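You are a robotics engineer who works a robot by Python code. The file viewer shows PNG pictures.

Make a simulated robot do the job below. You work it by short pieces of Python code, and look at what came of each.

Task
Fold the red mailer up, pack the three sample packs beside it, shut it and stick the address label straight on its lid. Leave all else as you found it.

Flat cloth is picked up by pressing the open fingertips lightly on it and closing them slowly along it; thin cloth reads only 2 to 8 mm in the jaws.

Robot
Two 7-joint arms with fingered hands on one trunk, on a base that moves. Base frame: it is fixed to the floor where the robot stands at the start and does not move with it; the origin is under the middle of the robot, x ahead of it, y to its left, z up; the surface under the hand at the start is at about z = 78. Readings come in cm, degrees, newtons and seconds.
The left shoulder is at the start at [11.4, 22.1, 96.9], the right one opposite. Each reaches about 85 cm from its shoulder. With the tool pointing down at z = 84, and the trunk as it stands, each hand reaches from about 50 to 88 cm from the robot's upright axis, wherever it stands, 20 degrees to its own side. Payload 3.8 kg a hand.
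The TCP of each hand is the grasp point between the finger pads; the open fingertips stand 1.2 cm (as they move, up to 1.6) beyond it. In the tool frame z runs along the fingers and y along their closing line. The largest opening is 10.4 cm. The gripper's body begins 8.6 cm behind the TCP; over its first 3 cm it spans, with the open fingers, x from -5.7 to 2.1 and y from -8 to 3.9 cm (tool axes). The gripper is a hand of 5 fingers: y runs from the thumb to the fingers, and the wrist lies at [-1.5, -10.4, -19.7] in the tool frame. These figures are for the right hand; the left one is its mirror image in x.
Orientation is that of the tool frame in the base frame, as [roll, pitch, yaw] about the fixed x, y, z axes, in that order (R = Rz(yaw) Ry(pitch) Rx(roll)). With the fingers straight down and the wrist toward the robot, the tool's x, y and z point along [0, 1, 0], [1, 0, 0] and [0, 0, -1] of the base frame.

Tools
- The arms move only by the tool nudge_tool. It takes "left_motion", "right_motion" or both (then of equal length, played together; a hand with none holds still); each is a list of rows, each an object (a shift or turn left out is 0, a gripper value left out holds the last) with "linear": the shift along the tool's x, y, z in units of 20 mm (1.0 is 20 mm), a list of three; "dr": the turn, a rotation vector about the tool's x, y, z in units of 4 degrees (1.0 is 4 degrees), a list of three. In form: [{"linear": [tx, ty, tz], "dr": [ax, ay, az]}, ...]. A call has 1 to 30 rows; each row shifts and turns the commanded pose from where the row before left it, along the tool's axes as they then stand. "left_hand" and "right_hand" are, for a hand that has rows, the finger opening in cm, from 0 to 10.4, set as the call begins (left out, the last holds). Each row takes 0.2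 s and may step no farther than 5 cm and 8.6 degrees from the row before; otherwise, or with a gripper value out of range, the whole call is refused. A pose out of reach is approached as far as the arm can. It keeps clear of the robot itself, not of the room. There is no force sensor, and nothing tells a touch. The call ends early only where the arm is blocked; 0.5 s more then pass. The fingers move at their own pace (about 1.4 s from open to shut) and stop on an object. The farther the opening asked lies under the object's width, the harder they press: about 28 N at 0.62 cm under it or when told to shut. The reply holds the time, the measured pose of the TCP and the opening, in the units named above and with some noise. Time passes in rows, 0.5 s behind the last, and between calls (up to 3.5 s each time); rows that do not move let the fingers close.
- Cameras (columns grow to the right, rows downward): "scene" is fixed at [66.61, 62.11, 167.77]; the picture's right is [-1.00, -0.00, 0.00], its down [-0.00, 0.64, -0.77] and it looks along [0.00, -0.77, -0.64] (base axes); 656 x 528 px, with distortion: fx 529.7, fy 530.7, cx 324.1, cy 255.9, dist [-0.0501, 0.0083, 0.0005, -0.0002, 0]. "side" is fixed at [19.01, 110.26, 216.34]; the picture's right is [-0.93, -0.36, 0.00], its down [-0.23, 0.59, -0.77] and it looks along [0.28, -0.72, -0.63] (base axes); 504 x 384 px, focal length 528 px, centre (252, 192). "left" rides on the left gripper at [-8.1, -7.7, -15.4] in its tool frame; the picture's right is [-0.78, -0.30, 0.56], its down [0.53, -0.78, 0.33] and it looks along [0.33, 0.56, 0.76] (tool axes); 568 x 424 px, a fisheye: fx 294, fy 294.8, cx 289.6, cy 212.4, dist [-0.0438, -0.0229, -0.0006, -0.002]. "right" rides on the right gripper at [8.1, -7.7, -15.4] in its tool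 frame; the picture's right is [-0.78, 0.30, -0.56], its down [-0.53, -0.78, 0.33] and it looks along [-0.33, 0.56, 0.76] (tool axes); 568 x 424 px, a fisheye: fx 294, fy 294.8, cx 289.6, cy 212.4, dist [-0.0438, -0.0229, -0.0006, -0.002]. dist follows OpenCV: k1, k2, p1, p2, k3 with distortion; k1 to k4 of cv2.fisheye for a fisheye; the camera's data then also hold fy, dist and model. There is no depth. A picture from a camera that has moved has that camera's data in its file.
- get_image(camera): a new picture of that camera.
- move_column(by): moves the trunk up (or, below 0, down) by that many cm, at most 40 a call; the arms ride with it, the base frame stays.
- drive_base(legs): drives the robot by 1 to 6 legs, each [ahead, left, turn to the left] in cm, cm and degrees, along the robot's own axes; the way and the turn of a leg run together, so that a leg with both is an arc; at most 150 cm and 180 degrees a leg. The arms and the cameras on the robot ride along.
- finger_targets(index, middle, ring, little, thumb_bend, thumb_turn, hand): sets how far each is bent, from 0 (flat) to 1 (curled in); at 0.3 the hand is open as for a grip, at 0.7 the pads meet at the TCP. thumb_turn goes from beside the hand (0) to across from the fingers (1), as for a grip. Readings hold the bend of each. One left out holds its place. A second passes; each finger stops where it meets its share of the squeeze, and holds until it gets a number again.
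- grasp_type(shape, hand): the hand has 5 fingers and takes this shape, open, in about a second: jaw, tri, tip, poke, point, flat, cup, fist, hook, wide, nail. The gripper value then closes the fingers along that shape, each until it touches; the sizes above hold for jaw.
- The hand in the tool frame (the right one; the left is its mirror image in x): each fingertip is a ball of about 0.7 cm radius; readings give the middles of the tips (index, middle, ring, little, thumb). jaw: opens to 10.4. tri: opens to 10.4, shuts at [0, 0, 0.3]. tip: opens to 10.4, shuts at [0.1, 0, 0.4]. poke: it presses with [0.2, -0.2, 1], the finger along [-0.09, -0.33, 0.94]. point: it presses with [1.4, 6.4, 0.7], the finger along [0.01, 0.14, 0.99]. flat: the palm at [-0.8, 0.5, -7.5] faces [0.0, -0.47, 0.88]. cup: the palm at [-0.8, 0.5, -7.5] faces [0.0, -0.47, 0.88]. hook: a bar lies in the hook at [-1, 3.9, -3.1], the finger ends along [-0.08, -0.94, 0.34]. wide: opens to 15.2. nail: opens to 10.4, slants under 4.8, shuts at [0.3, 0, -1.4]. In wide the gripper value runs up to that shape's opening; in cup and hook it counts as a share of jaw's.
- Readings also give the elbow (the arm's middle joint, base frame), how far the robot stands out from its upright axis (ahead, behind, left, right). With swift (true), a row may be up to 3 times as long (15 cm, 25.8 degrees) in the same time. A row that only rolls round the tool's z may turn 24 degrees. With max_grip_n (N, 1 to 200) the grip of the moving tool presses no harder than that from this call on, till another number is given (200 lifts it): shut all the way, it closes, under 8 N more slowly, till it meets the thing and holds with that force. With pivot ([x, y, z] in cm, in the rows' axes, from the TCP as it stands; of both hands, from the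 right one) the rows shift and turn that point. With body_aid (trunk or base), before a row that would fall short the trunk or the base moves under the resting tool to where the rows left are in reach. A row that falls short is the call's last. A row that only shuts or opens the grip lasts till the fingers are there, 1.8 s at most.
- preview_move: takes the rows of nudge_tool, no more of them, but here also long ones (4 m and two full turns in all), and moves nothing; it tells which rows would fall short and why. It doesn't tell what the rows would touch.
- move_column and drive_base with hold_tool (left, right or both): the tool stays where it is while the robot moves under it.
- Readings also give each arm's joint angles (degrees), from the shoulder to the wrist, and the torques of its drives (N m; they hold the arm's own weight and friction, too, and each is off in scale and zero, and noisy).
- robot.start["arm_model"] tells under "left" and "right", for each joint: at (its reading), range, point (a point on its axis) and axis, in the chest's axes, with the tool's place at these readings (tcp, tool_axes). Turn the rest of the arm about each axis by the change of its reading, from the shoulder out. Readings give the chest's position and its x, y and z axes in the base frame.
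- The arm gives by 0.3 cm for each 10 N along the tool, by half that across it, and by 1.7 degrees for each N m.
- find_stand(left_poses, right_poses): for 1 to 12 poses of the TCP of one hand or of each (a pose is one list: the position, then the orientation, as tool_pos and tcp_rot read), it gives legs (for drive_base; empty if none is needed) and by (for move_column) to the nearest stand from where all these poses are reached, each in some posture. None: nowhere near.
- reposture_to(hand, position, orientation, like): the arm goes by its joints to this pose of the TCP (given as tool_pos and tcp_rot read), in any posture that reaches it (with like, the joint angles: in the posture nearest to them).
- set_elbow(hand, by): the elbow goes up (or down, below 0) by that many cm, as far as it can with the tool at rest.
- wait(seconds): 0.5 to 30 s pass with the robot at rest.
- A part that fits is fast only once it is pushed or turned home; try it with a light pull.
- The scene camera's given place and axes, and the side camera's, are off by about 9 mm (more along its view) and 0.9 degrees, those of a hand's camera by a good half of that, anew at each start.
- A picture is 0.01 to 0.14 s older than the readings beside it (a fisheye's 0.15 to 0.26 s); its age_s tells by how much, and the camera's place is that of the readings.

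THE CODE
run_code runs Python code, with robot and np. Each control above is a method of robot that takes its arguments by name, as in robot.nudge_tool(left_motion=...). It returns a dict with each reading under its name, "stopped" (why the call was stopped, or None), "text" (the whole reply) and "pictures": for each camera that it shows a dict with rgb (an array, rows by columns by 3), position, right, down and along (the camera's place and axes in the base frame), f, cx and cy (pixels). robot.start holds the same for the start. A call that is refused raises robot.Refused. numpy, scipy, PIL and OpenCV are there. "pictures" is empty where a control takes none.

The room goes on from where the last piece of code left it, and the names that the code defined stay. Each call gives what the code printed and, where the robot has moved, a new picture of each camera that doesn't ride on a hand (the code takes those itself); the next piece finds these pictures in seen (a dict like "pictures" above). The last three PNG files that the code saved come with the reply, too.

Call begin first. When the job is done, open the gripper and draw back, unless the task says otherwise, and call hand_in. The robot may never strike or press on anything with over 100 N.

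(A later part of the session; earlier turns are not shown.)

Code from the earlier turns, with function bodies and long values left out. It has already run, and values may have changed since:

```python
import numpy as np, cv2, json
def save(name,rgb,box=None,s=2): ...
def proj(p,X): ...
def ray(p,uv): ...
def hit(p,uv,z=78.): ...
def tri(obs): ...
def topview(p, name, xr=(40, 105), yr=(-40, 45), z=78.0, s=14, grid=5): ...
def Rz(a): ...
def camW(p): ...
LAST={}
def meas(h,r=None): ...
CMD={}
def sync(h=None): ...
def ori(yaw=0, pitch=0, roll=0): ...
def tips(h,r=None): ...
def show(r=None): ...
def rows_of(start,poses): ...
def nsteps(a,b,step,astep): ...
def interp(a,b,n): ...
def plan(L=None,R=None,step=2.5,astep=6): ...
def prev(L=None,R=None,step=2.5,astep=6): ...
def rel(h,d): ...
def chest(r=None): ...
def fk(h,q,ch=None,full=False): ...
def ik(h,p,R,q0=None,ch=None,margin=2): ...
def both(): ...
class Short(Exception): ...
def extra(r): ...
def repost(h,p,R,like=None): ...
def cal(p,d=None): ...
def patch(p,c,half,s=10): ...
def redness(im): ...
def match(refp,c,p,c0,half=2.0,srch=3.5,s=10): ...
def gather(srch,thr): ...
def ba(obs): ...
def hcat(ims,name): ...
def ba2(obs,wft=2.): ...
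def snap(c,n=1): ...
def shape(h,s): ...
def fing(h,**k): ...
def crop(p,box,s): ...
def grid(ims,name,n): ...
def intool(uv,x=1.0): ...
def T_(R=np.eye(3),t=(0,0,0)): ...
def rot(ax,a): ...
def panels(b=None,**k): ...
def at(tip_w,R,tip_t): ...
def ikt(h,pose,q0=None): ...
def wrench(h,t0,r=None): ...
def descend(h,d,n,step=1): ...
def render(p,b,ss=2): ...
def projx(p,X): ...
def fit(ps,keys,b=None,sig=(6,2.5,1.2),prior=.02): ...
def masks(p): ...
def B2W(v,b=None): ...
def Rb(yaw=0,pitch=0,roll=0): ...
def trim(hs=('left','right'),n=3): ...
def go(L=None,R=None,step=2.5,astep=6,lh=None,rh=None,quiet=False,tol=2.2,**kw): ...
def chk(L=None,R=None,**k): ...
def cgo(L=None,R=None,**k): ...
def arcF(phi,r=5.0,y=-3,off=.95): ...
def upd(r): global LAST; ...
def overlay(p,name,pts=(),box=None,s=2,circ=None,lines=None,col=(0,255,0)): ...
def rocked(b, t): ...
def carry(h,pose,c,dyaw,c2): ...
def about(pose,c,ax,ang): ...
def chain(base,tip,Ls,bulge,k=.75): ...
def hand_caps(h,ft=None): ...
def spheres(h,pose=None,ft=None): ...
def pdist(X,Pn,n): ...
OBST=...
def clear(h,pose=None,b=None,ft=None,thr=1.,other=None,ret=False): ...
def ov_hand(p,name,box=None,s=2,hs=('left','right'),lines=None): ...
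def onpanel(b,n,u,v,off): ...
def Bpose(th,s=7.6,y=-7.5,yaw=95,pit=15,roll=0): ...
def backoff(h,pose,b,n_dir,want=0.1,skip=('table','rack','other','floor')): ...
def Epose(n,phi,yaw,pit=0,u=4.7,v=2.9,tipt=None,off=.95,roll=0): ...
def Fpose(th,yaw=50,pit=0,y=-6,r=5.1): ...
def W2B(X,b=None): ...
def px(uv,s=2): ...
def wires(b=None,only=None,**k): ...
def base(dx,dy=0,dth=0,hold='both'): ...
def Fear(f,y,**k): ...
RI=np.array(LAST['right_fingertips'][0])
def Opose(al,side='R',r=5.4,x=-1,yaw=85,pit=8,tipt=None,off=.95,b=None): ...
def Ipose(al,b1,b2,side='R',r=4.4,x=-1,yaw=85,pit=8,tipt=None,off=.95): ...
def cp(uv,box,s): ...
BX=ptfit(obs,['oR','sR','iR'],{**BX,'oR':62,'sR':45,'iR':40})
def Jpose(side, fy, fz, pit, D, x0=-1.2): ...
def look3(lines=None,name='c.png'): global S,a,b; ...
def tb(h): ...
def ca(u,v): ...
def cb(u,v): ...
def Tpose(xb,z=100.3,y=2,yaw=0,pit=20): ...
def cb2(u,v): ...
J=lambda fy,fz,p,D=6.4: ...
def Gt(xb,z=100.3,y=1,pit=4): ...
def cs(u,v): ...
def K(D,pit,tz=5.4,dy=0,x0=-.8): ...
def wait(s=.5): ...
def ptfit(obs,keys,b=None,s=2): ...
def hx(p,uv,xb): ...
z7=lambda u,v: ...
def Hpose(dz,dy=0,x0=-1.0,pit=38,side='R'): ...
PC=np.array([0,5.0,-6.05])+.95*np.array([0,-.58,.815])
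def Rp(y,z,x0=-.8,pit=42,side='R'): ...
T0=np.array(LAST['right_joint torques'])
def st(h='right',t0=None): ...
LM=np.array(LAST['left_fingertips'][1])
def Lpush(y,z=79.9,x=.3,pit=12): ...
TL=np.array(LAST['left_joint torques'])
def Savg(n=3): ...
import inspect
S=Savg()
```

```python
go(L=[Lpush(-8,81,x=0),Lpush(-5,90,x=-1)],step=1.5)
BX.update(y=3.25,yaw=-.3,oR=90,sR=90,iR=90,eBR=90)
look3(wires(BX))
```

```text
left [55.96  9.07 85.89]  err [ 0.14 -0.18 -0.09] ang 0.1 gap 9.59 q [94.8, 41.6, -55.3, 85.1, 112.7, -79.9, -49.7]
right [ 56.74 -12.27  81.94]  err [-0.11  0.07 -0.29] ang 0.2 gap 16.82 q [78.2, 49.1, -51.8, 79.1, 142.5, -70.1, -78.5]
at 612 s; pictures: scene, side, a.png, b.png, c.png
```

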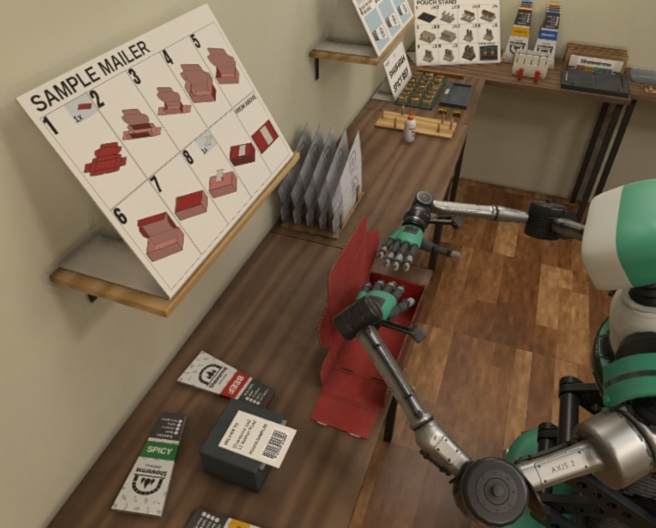

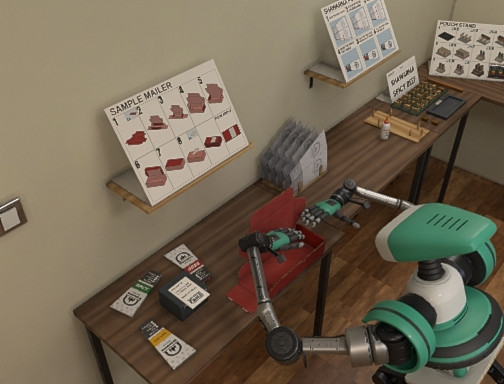

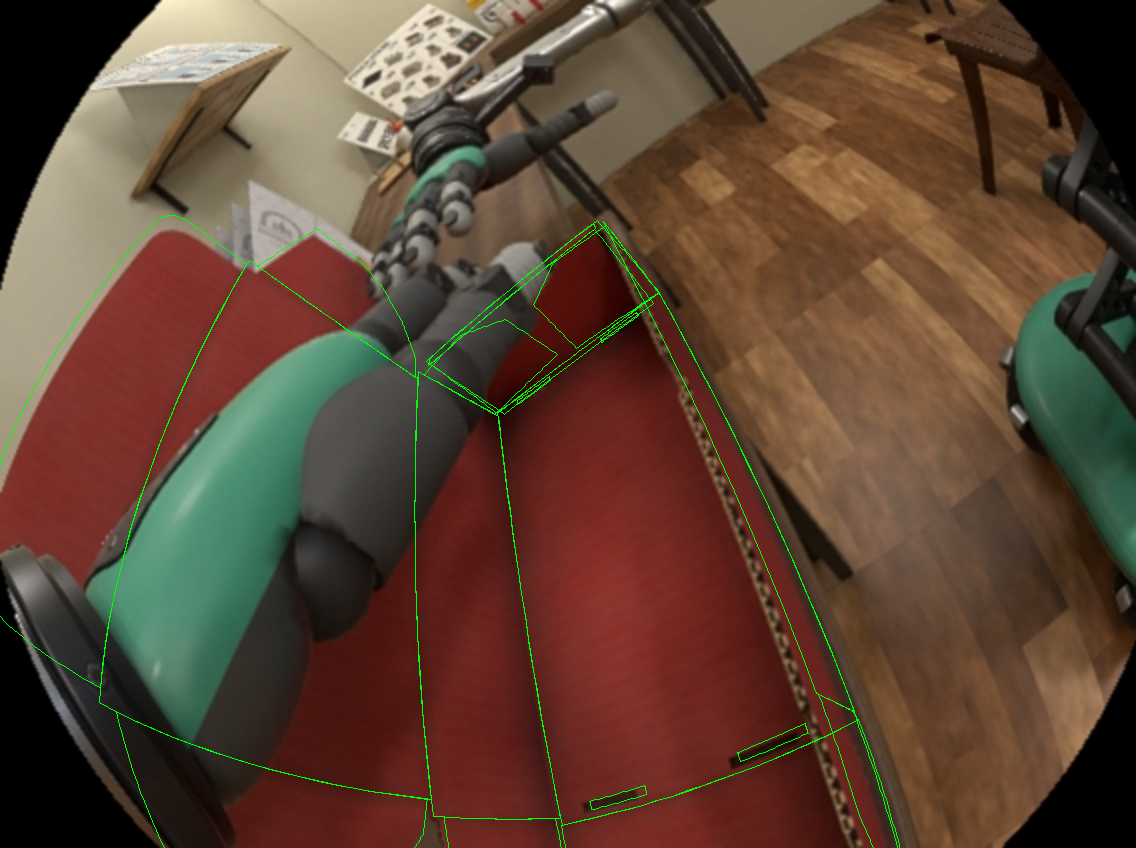

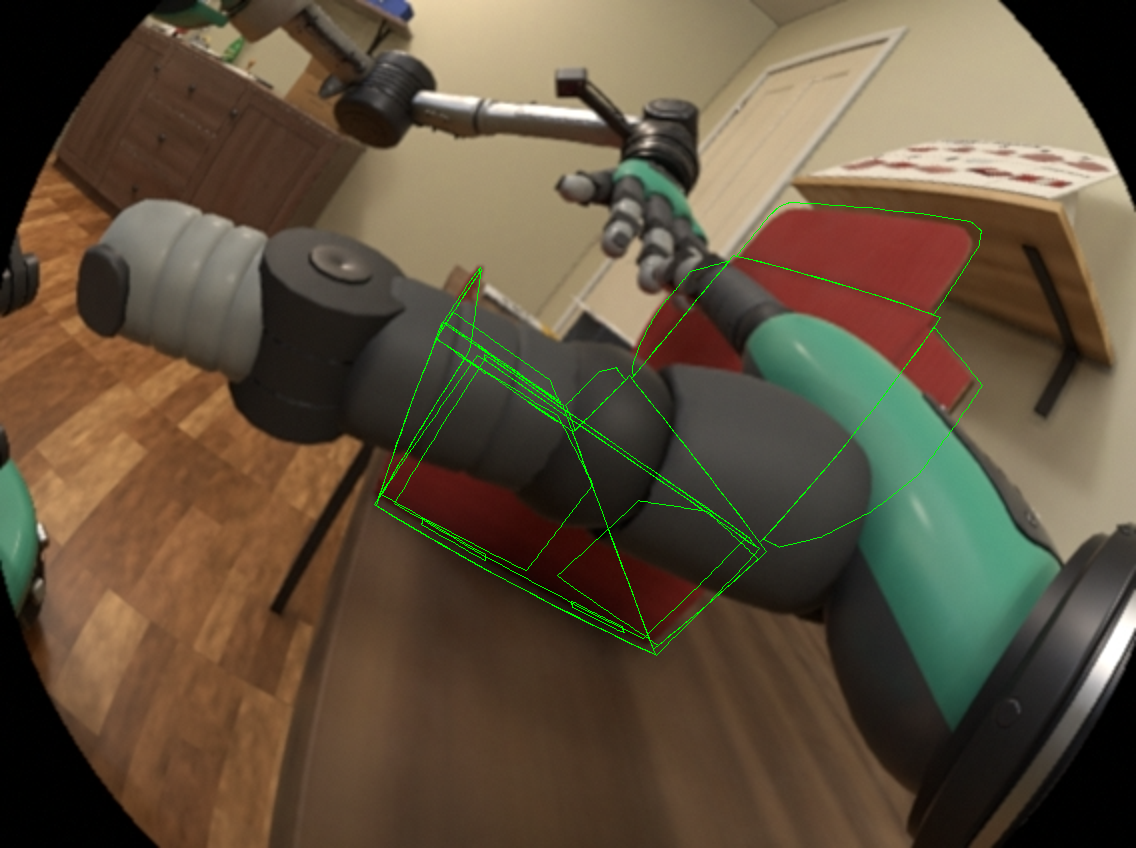

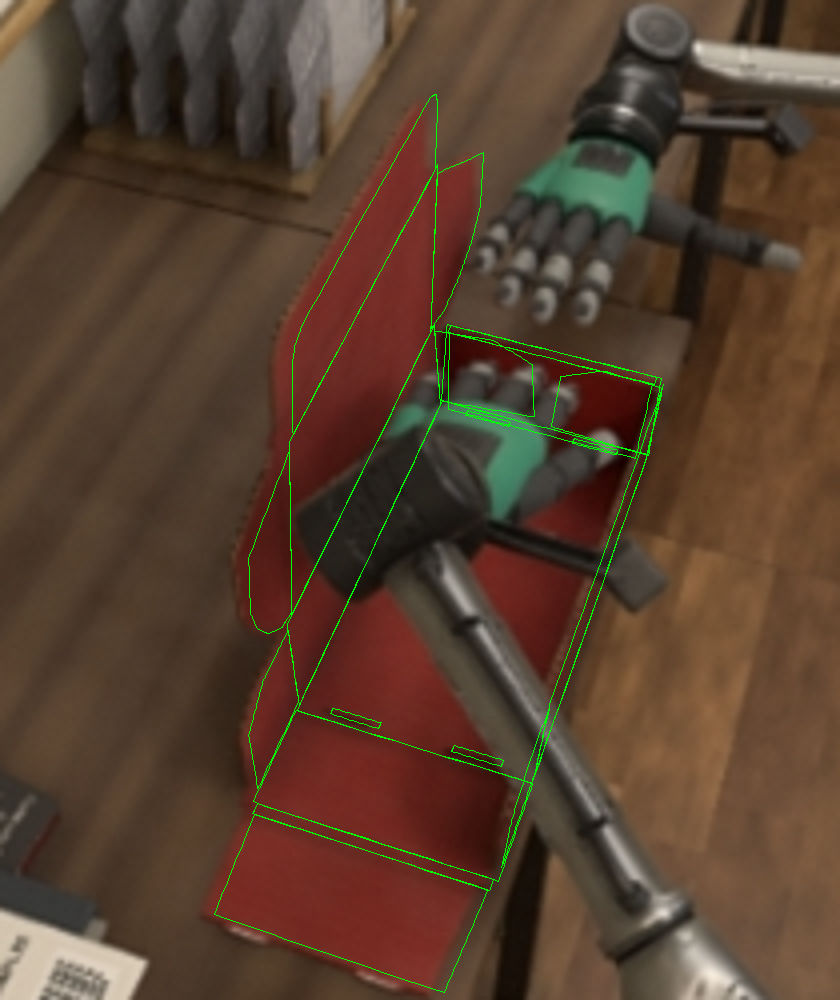

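```python
def avg(cam,n=3,g=.6,k=1.2):
    ps=[snap(cam) for i in range(n)]; d=dict(ps[0]); d['rgb']=np.clip((sum(p['rgb'].astype(float) for p in ps)/n/255)**g*255*k,0,255).astype(np.uint8); return d
go(L=Lpush(-5,85.5,x=1.5,pit=12),step=1.5)
A=avg('left',4,.5,1.4); save('a.png',A['rgb'],(200,70,380,230),6)
overlay(A,'b.png',[],(200,70,380,230),6,lines=wires(BX))
```

```text
left [58.4   8.   81.46]  err [ 0.11 -0.2  -0.02] ang 0.4 gap 9.59 q [93.0, 37.7, -58.3, 78.6, 111.1, -77.0, -54.7]
right [ 56.76 -12.26  81.93]  err [-0.09  0.08 -0.3 ] ang 0.1 gap 16.82 q [78.3, 49.1, -51.8, 79.2, 142.5, -70.1, -78.4]
at 613 s; pictures: scene, side, a.png, b.png
```

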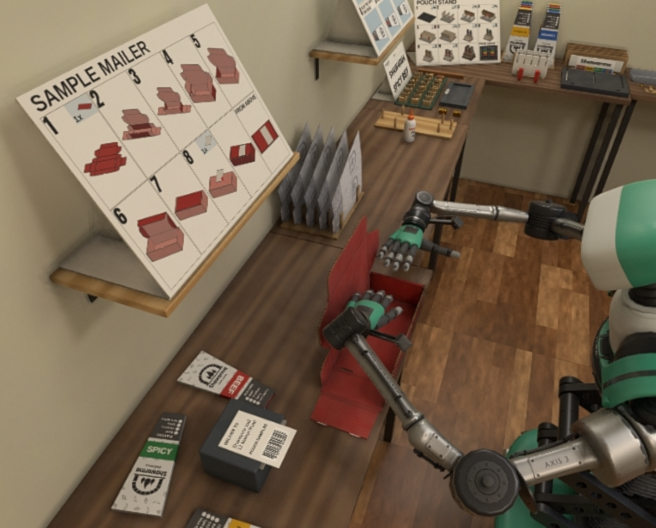

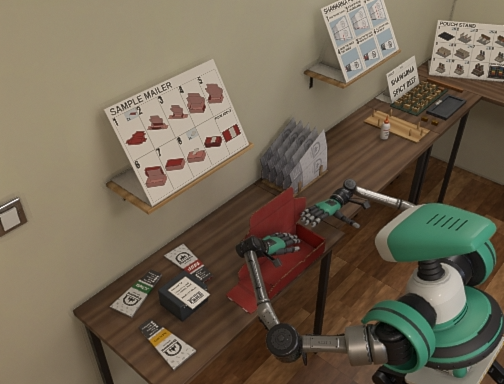

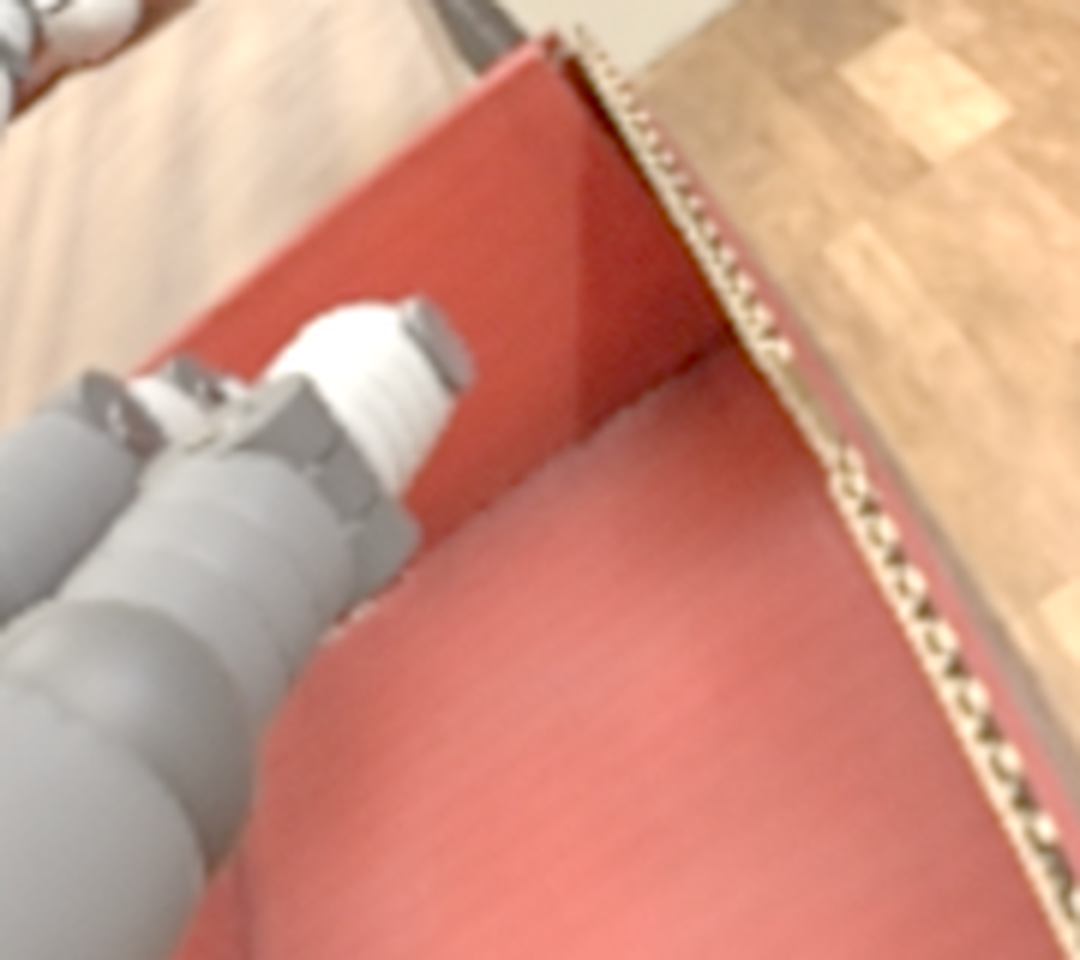

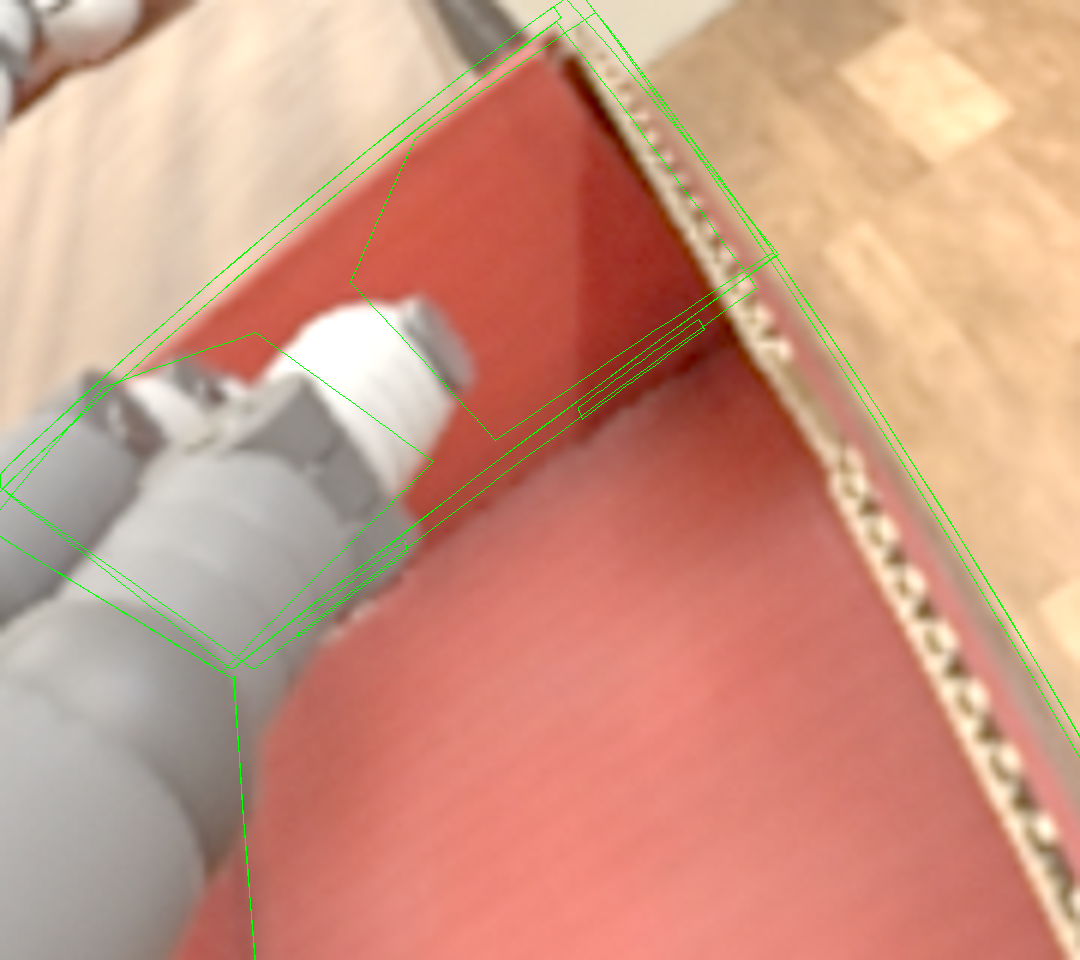

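```python
print(OBST); print(RI,PC,LM)
for k,v in panels(BX).items(): print(k, type(v), v if k in('eBL','eFL') else '')
```

```text
{'rack': ((79, -52, 78), (97, -26, 101)), 'labelbox': ((66, 34, 78), (82, 49, 86)), 'table': ((51.1, -60, 74), (97, 70, 78)), 'shelf': ((74, 2, 110), (97, 46, 145)), 'wall': ((97, -60, 0), (110, 70, 200))}
[ 1.14  9.58 -2.49] [ 0.    4.45 -5.28] [ 1.07 10.57 -1.86]
floor <class 'numpy.ndarray'> 
Mfloor <class 'numpy.ndarray'> 
F <class 'numpy.ndarray'> 
MF <class 'numpy.ndarray'> 
B <class 'numpy.ndarray'> 
MB <class 'numpy.ndarray'> 
lid <class 'numpy.ndarray'> 
Mlid <class 'numpy.ndarray'> 
tuck <class 'numpy.ndarray'> 
Mtuck <class 'numpy.ndarray'> 
wL <class 'numpy.ndarray'> 
MwL <class 'numpy.ndarray'> 
eBL <class 'numpy.ndarray'> [[64.43 15.72 78.43]
 [64.46 21.72 78.43]
 [64.96 21.71 82.6 ]
 [65.12 19.31 83.99]
 [65.1  15.71 83.99]
 [64.43 15.72 78.43]]
MeBL <class 'numpy.ndarray'> 
eFL <class 'numpy.ndarray'> [[51.38 15.78 78.43]
 [51.41 21.78 78.43]
 [51.22 21.78 82.63]
 [51.14 19.39 84.02]
 [51.12 15.79 84.02]
 [51.38 15.78 78.43]]
MeFL <class 'numpy.ndarray'> 
oL <class 'numpy.ndarray'> 
MoL <class 'numpy.ndarray'> 
sL <class 'numpy.ndarray'> 
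MsL <class 'numpy.ndarray'> 
iL <class 'numpy.ndarray'> 
MiL <class 'numpy.ndarray'> 
wR <class 'numpy.ndarray'> 
MwR <class 'numpy.ndarray'> 
eBR <class 'numpy.ndarray'> 
MeBR <class 'numpy.ndarray'> 
eFR <class 'numpy.ndarray'> 
MeFR <class 'numpy.ndarray'> 
oR <class 'numpy.ndarray'> 
MoR <class 'numpy.ndarray'> 
sR <class 'numpy.ndarray'> 
MsR <class 'numpy.ndarray'> 
iR <class 'numpy.ndarray'> 
MiR <class 'numpy.ndarray'>
at 613 s; pictures: none, as the robot has not moved
```

```python
LI=np.array([-1.14,9.58,-2.49])
go(L=[Lpush(-3,92,x=0),Lpush(13,92,x=-1,pit=5)],R=Rp(-6,16,pit=30),step=2.5)
shape('left','point'); fing('left',index=0); shape('right','jaw')
print(LAST['left_fingertips'])
look3(wires(BX))
```

```text
left [56.03 26.56 89.4 ]  err [ 0.14 -0.07  0.17] ang 0.2 gap 9.59 q [100.6, 52.6, -52.7, 73.4, 115.3, -99.0, -62.4]
right [ 56.97 -16.79  87.11]  err [ 0.04  0.02 -0.23] ang 0.4 gap 16.82 q [89.7, 51.5, -53.0, 77.3, 134.5, -79.3, -68.0]
[[-1.15, 9.6, -2.57], [0.96, -0.68, -5.72], [2.58, -0.97, -6.11], [3.69, -1.09, -6.37], [-1.89, 3.11, -2.61]]
at 618 s; pictures: scene, side, a.png, b.png, c.png
```

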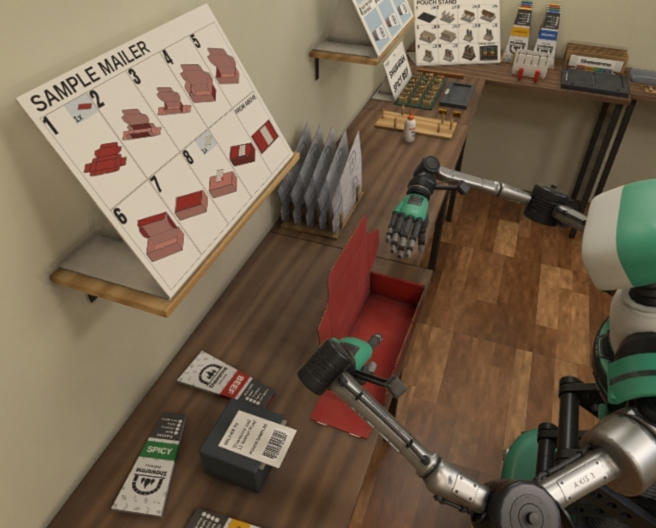

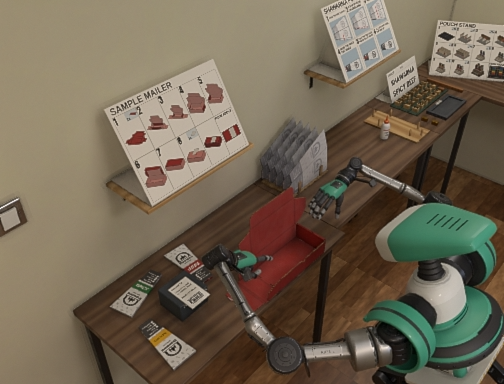

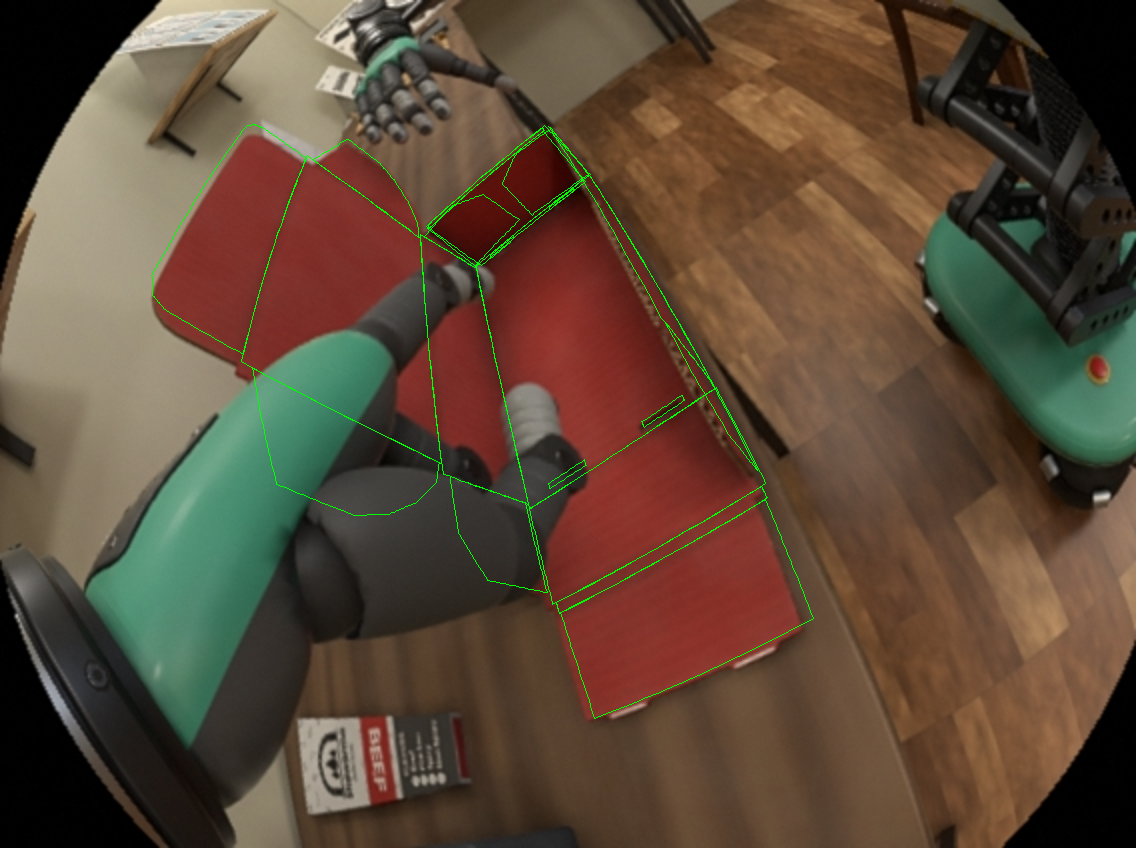

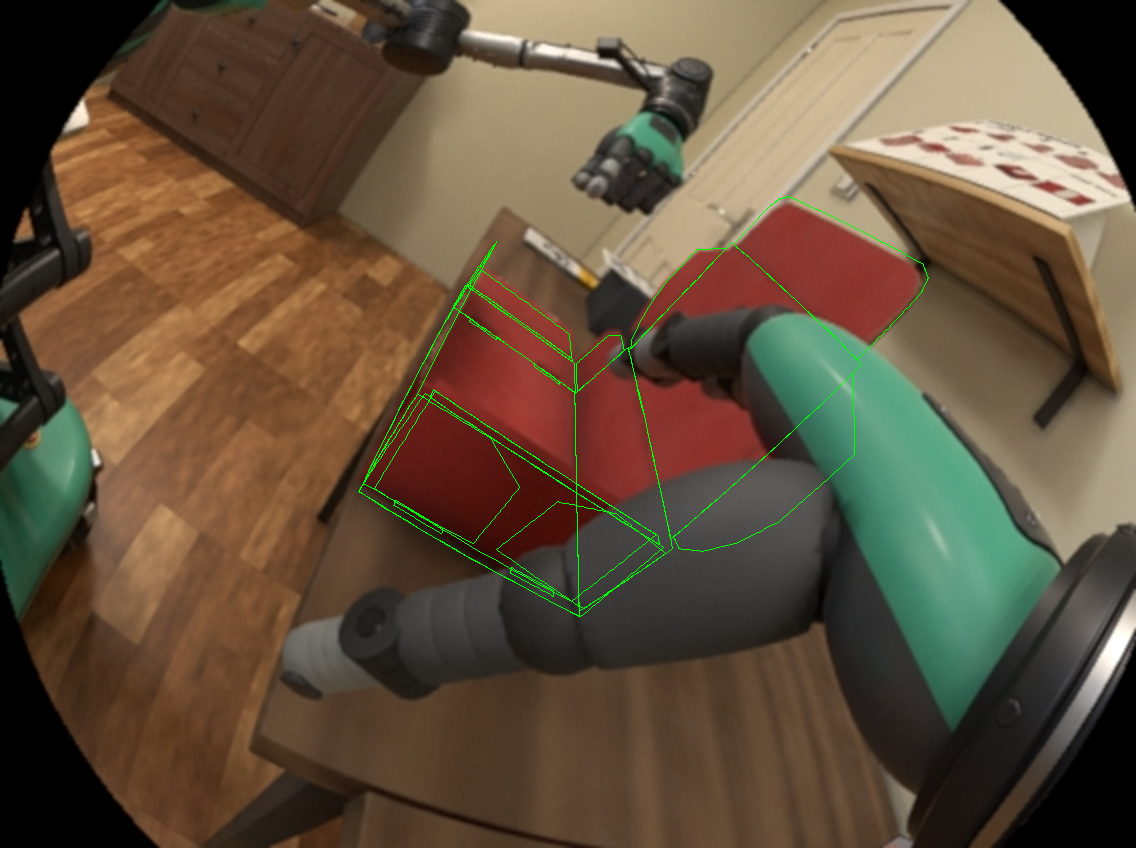

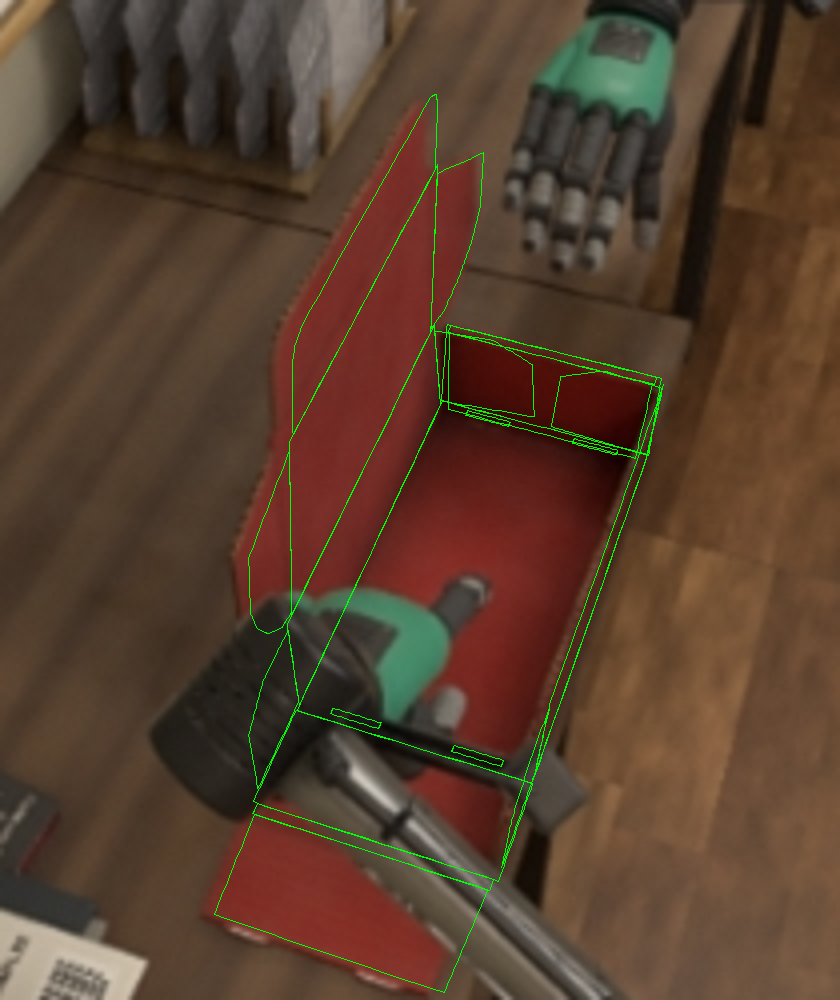

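```python
A=avg('left',3,.7,1.15); Bq=avg('right',3,.7,1.15)
save('a.png',A['rgb'],(240,40,440,380),3.5); save('b.png',Bq['rgb'],(130,80,480,330),3.2)
for n,v in panels(BX).items():
    if n[0]!='M': print(n,[tuple(W2B(x).round(1)) for x in v[:-1]])
```

```text
floor [(np.float64(-6.5), np.float64(-12.8), np.float64(78.1)), (np.float64(6.5), np.float64(-12.8), np.float64(78.1)), (np.float64(6.5), np.float64(12.8), np.float64(78.1)), (np.float64(-6.5), np.float64(12.8), np.float64(78.1))]
F [(np.float64(-6.5), np.float64(12.5), np.float64(78.1)), (np.float64(-6.8), np.float64(12.5), np.float64(84.3)), (np.float64(-6.8), np.float64(-12.5), np.float64(84.3)), (np.float64(-6.5), np.float64(-12.5), np.float64(78.1))]
B [(np.float64(6.5), np.float64(-12.5), np.float64(78.1)), (np.float64(7.3), np.float64(-12.5), np.float64(84.4)), (np.float64(7.3), np.float64(12.5), np.float64(84.4)), (np.float64(6.5), np.float64(12.5), np.float64(78.1))]
lid [(np.float64(7.3), np.float64(-11.8), np.float64(84.4)), (np.float64(7.5), np.float64(-11.8), np.float64(96.9)), (np.float64(7.5), np.float64(11.8), np.float64(96.9)), (np.float64(7.3), np.float64(11.8), np.float64(84.4))]
tuck [(np.float64(7.5), np.float64(-11.3), np.float64(96.9)), (np.float64(7.6), np.float64(-11.3), np.float64(101.4)), (np.float64(7.6), np.float64(-10.9), np.float64(102.3)), (np.float64(7.6), np.float64(-9.8), np.float64(102.8)), (np.float64(7.6), np.float64(9.8), np.float64(102.8)), (np.float64(7.6), np.float64(10.9), np.float64(102.3)), (np.float64(7.6), np.float64(11.3), np.float64(101.4)), (np.float64(7.5), np.float64(11.3), np.float64(96.9))]
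wL [(np.float64(7.3), np.float64(11.8), np.float64(84.6)), (np.float64(7.3), np.float64(13.3), np.float64(85.0)), (np.float64(7.3), np.float64(15.1), np.float64(86.5)), (np.float64(7.3), np.float64(16.5), np.float64(88.4)), (np.float64(7.4), np.float64(17.3), np.float64(90.4)), (np.float64(7.5), np.float64(17.3), np.float64(94.3)), (np.float64(7.5), np.float64(11.8), np.float64(96.3))]
eBL [(np.float64(6.5), np.float64(12.5), np.float64(78.4)), (np.float64(6.5), np.float64(18.5), np.float64(78.4)), (np.float64(7.0), np.float64(18.5), np.float64(82.6)), (np.float64(7.2), np.float64(16.1), np.float64(84.0)), (np.float64(7.2), np.float64(12.5), np.float64(84.0))]
eFL [(np.float64(-6.5), np.float64(12.5), np.float64(78.4)), (np.float64(-6.5), np.float64(18.5), np.float64(78.4)), (np.float64(-6.7), np.float64(18.5), np.float64(82.6)), (np.float64(-6.8), np.float64(16.1), np.float64(84.0)), (np.float64(-6.8), np.float64(12.5), np.float64(84.0))]
oL [(np.float64(6.5), np.float64(12.8), np.float64(78.1)), (np.float64(6.5), np.float64(19.2), np.float64(78.1)), (np.float64(-6.6), np.float64(19.2), np.float64(78.1)), (np.float64(-6.6), np.float64(12.8), np.float64(78.1))]
sL [(np.float64(6.3), np.float64(19.2), np.float64(78.1)), (np.float64(6.3), np.float64(19.8), np.float64(78.1)), (np.float64(-6.3), np.float64(19.8), np.float64(78.1)), (np.float64(-6.3), np.float64(19.2), np.float64(78.1))]
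iL [(np.float64(6.2), np.float64(19.8), np.float64(78.1)), (np.float64(5.9), np.float64(26.0), np.float64(78.1)), (np.float64(-5.9), np.float64(26.0), np.float64(78.1)), (np.float64(-6.2), np.float64(19.8), np.float64(78.1))]
wR [(np.float64(7.3), np.float64(-11.8), np.float64(84.6)), (np.float64(6.9), np.float64(-13.3), np.float64(85.0)), (np.float64(6.6), np.float64(-15.0), np.float64(86.5)), (np.float64(6.3), np.float64(-16.4), np.float64(88.5)), (np.float64(6.2), np.float64(-17.2), np.float64(90.5)), (np.float64(6.3), np.float64(-17.2), np.float64(94.4)), (np.float64(7.5), np.float64(-11.8), np.float64(96.3))]
eBR [(np.float64(6.5), np.float64(-12.5), np.float64(78.4)), (np.float64(0.6), np.float64(-12.5), np.float64(79.1)), (np.float64(1.1), np.float64(-12.5), np.float64(83.3)), (np.float64(3.6), np.float64(-12.5), np.float64(84.4)), (np.float64(7.2), np.float64(-12.5), np.float64(84.0))]
eFR [(np.float64(-6.5), np.float64(-12.5), np.float64(78.4)), (np.float64(-0.5), np.float64(-12.5), np.float64(78.7)), (np.float64(-0.7), np.float64(-12.5), np.float64(82.9)), (np.float64(-3.2), np.float64(-12.5), np.float64(84.2)), (np.float64(-6.8), np.float64(-12.5), np.float64(84.0))]
oR [(np.float64(-6.5), np.float64(-12.9), np.float64(78.1)), (np.float64(-6.5), np.float64(-12.9), np.float64(84.4)), (np.float64(6.6), np.float64(-12.8), np.float64(84.4)), (np.float64(6.6), np.float64(-12.8), np.float64(78.1))]
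sR [(np.float64(-6.3), np.float64(-12.9), np.float64(84.4)), (np.float64(-6.3), np.float64(-12.2), np.float64(84.4)), (np.float64(6.3), np.float64(-12.2), np.float64(84.4)), (np.float64(6.3), np.float64(-12.8), np.float64(84.4))]
iR [(np.float64(-6.2), np.float64(-12.2), np.float64(84.4)), (np.float64(-5.9), np.float64(-12.2), np.float64(78.2)), (np.float64(5.9), np.float64(-12.2), np.float64(78.2)), (np.float64(6.2), np.float64(-12.2), np.float64(84.4))]
at 618 s; pictures: a.png, b.png
```

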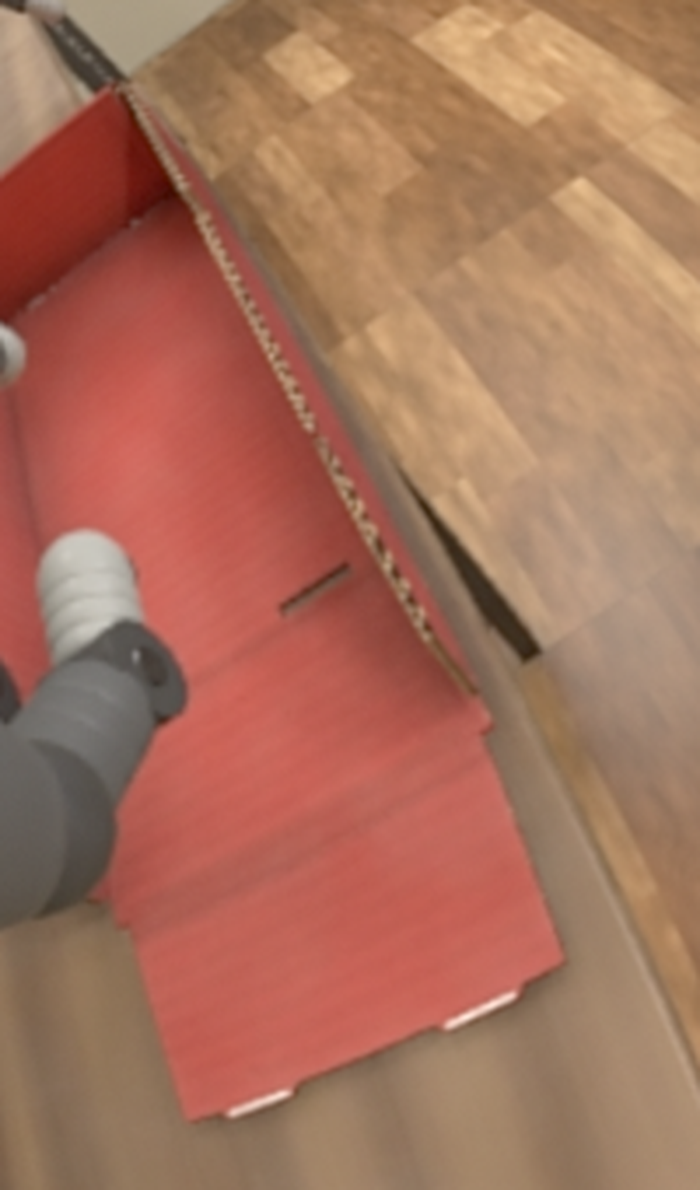

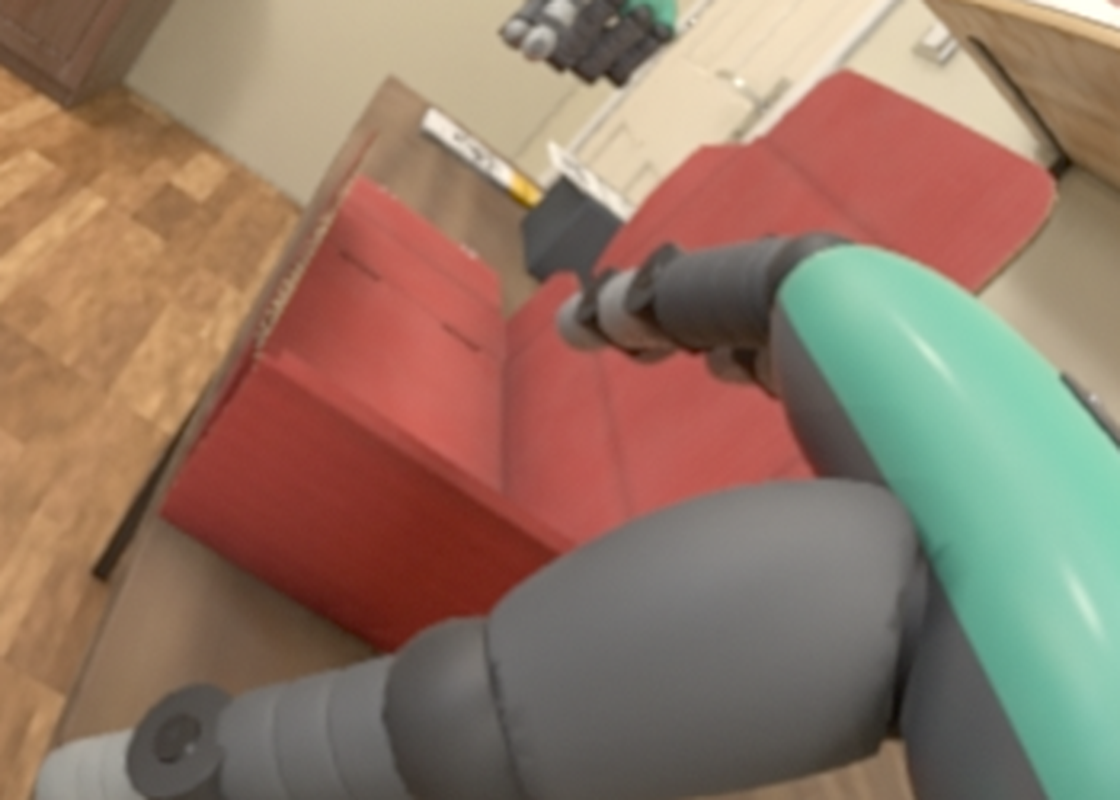

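```python
ca=lambda u,v:((240+u/3.5)*2,(40+v/3.5)*2); cb=lambda u,v:((130+u/3.2)*2,(80+v/3.2)*2)
obs=[(A,ca(314,590),'floor',('p',-3.38,12.27,.1)),(A,ca(565,962),'iL',('v',2)),(A,ca(187,1120),'iL',('v',1)),(A,ca(490,728),'oL',('v',2)),(A,ca(115,925),'oL',('v',1)),
(A,ca(118,85),'oR',('v',1)),(Bq,cb(360,265),'floor',('p',-3.38,12.27,.1)),(Bq,cb(460,337),'floor',('p',3.38,12.27,.1)),(Bq,cb(162,513),'oR',('v',0)),(Bq,cb(258,355),'oR',('v',1)),
(A,ca(260,340),'F',1),(A,ca(340,480),'F',1),(Bq,cb(598,340),'B',1),(Bq,cb(627,500),'B',1),(Bq,cb(765,140),'lid',1),(Bq,cb(850,215),'lid',1)]
b1=ptfit(obs,['x','y','yaw','F','B','lid'])
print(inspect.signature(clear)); print(clear.__doc__)
print(clear('left',CMD['left'],b1))
```

```text
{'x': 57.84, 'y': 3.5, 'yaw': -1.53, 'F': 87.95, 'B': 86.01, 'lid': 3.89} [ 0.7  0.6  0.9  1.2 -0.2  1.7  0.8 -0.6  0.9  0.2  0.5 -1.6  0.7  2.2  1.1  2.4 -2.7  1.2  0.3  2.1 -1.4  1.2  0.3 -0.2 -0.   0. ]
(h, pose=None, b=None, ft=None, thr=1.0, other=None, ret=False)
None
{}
at 618 s; pictures: none, as the robot has not moved
```

```python
BX.update(b1)
def Hold(z,x=-1.3,y=-3.6,yaw=90): return (B2W([x,y,z]),Rb(yaw,0))
for z in (92,85,79.3): print(clear('right',Hold(z),BX,other='left'))
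go(R=[(B2W([-1.3,-15,93]),Rb(90,10)),Hold(91)])
go(R=Hold(80.5),step=2)
T0=np.array(LAST['right_joint torques'])
descend('right',[0,0,-.5],5)
```

```text
Traceback (most recent call last):
  File "code149", line 4, in <module>
    for z in (92,85,79.3): print(clear('right',Hold(z),BX,other='left'))
                                 ~~~~~^^^^^^^^^^^^^^^^^^^^^^^^^^^^^^^^^
  File "code50", line 47, in clear
    Y,r2,N2=spheres(o,*(other or (None,None))); d=np.linalg.norm(X[:,None]-Y,axis=-1)-r[:,None]-r2; i,j=np.unravel_index(d.argmin(),d.shape)
            ~~~~~~~^^^^^^^^^^^^^^^^^^^^^^^^^^^
TypeError: spheres() takes from 1 to 3 positional arguments but 5 were given
at 618 s; pictures: none, as the robot has not moved
```

```python
for z in (92,85,79.3): print(clear('right',Hold(z),BX))
go(R=[(B2W([-1.3,-15,93]),Rb(90,10)),Hold(91)])
go(R=Hold(81.5),step=2)
T0=np.array(LAST['right_joint torques'])
descend('right',[0,0,-.6],5)
```

```text
{}
{}
{'floor': (-0.1, 'mid3'), 'table': (0.2, 'mid3')}
left [56.17 26.63 89.52]  err [ 0.29 -0.    0.29] ang 0.2 gap 5.08 q [100.8, 52.5, -52.7, 73.3, 115.2, -99.1, -62.3]
right [56.36  0.07 90.69]  err [-0.08  0.14 -0.31] ang 0.4 gap 9.74 q [113.7, 25.2, -69.7, 75.7, 108.7, -81.6, -35.9]
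left [56.17 26.61 89.53]  err [ 0.29 -0.02  0.3 ] ang 0.2 gap 5.08 q [100.7, 52.5, -52.7, 73.2, 115.2, -99.1, -62.3]
right [56.37 -0.04 81.22]  err [-0.07  0.02 -0.28] ang 0.3 gap 9.74 q [105.3, 28.6, -74.3, 81.3, 105.2, -72.4, -38.8]
[56.44 -0.06 80.9 ] err [-0.13  0.05 -0.07] rot [-0.2   0.11  0.13] F [ 0.9  1.6 -0.3] tipz [80.44 80.44 80.74 82.51 80.61] dtip [0. 0. 0. 0. 0.]
[56.44 -0.06 80.3 ] err [-0.18  0.08 -0.03] rot [-0.2   0.11  0.13] F [ 1.6  1.1 -0.5] tipz [79.88 79.88 80.18 81.95 80.05] dtip [0. 0. 0. 0. 0.]
[56.44 -0.06 79.7 ] err [-0.09  0.01 -0.15] rot [-0.2   0.11  0.13] F [0.7 0.1 0.4] tipz [79.16 79.16 79.46 81.23 79.33] dtip [0. 0. 0. 0. 0.]
[56.44 -0.06 79.1 ] err [-0.07  0.03  0.31] rot [ 0.3  -0.01  0.13] F [1.9 0.9 3.8] tipz [79.07 79.1  79.38 81.15 79.14] dtip [0.   0.03 0.   0.   0.  ]
[56.44 -0.06 78.5 ] err [-0.11  0.05  0.83] rot [ 1.19 -0.43  0.03] F [ 1.9  0.6 11.5] tipz [79.07 79.12 79.42 81.18 78.97] dtip [0.   0.03 0.   0.   0.  ]
at 626 s; pictures: scene, side
```

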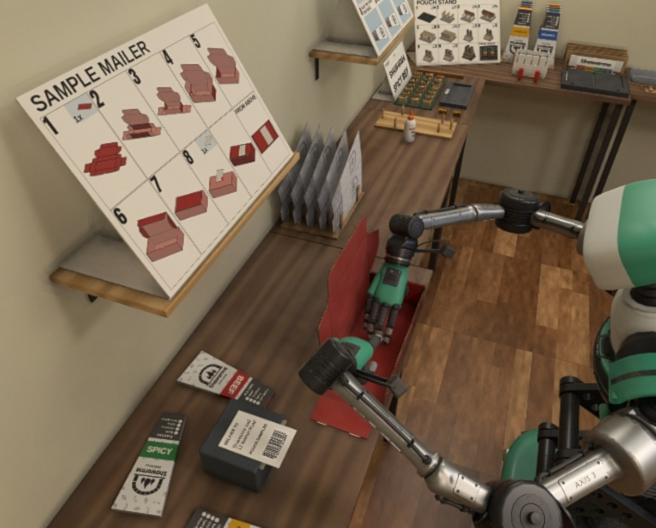

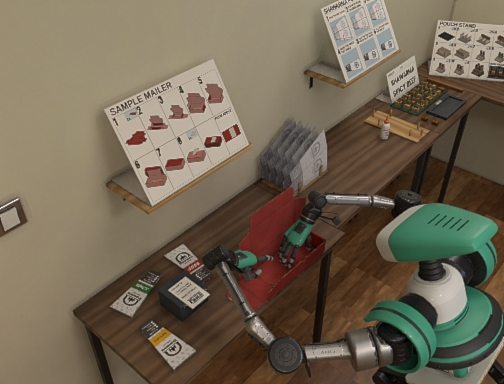

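```python
go(R=rel('right',[0,0,.3]),quiet=True)
c=np.array([BX['x'],BX['y'],0]); c2=np.array([56.1,-1.5,0])
go(R=carry('right',CMD['right'],c,-BX['yaw'],c2),step=.8)
BX.update(x=56.1,y=-1.5,yaw=0); st('right')
look3(wires(BX))
```

```text
left [56.01 26.63 89.46]  err [0.13 0.   0.23] ang 0.1 gap 5.08 q [100.8, 52.5, -52.7, 73.3, 115.2, -99.1, -62.3]
right [54.67 -4.83 79.38]  err [-0.13  0.27  0.58] ang 1.1 gap 9.26 q [101.5, 38.5, -73.3, 89.3, 107.0, -71.3, -43.4]
[-1.3 -3.6 78.8] err [-0.13  0.27  0.58] F [2.2 5.5 8. ] tipz [79.1  79.   79.45 81.3  79.14]
at 630 s; pictures: scene, side, a.png, b.png, c.png
```

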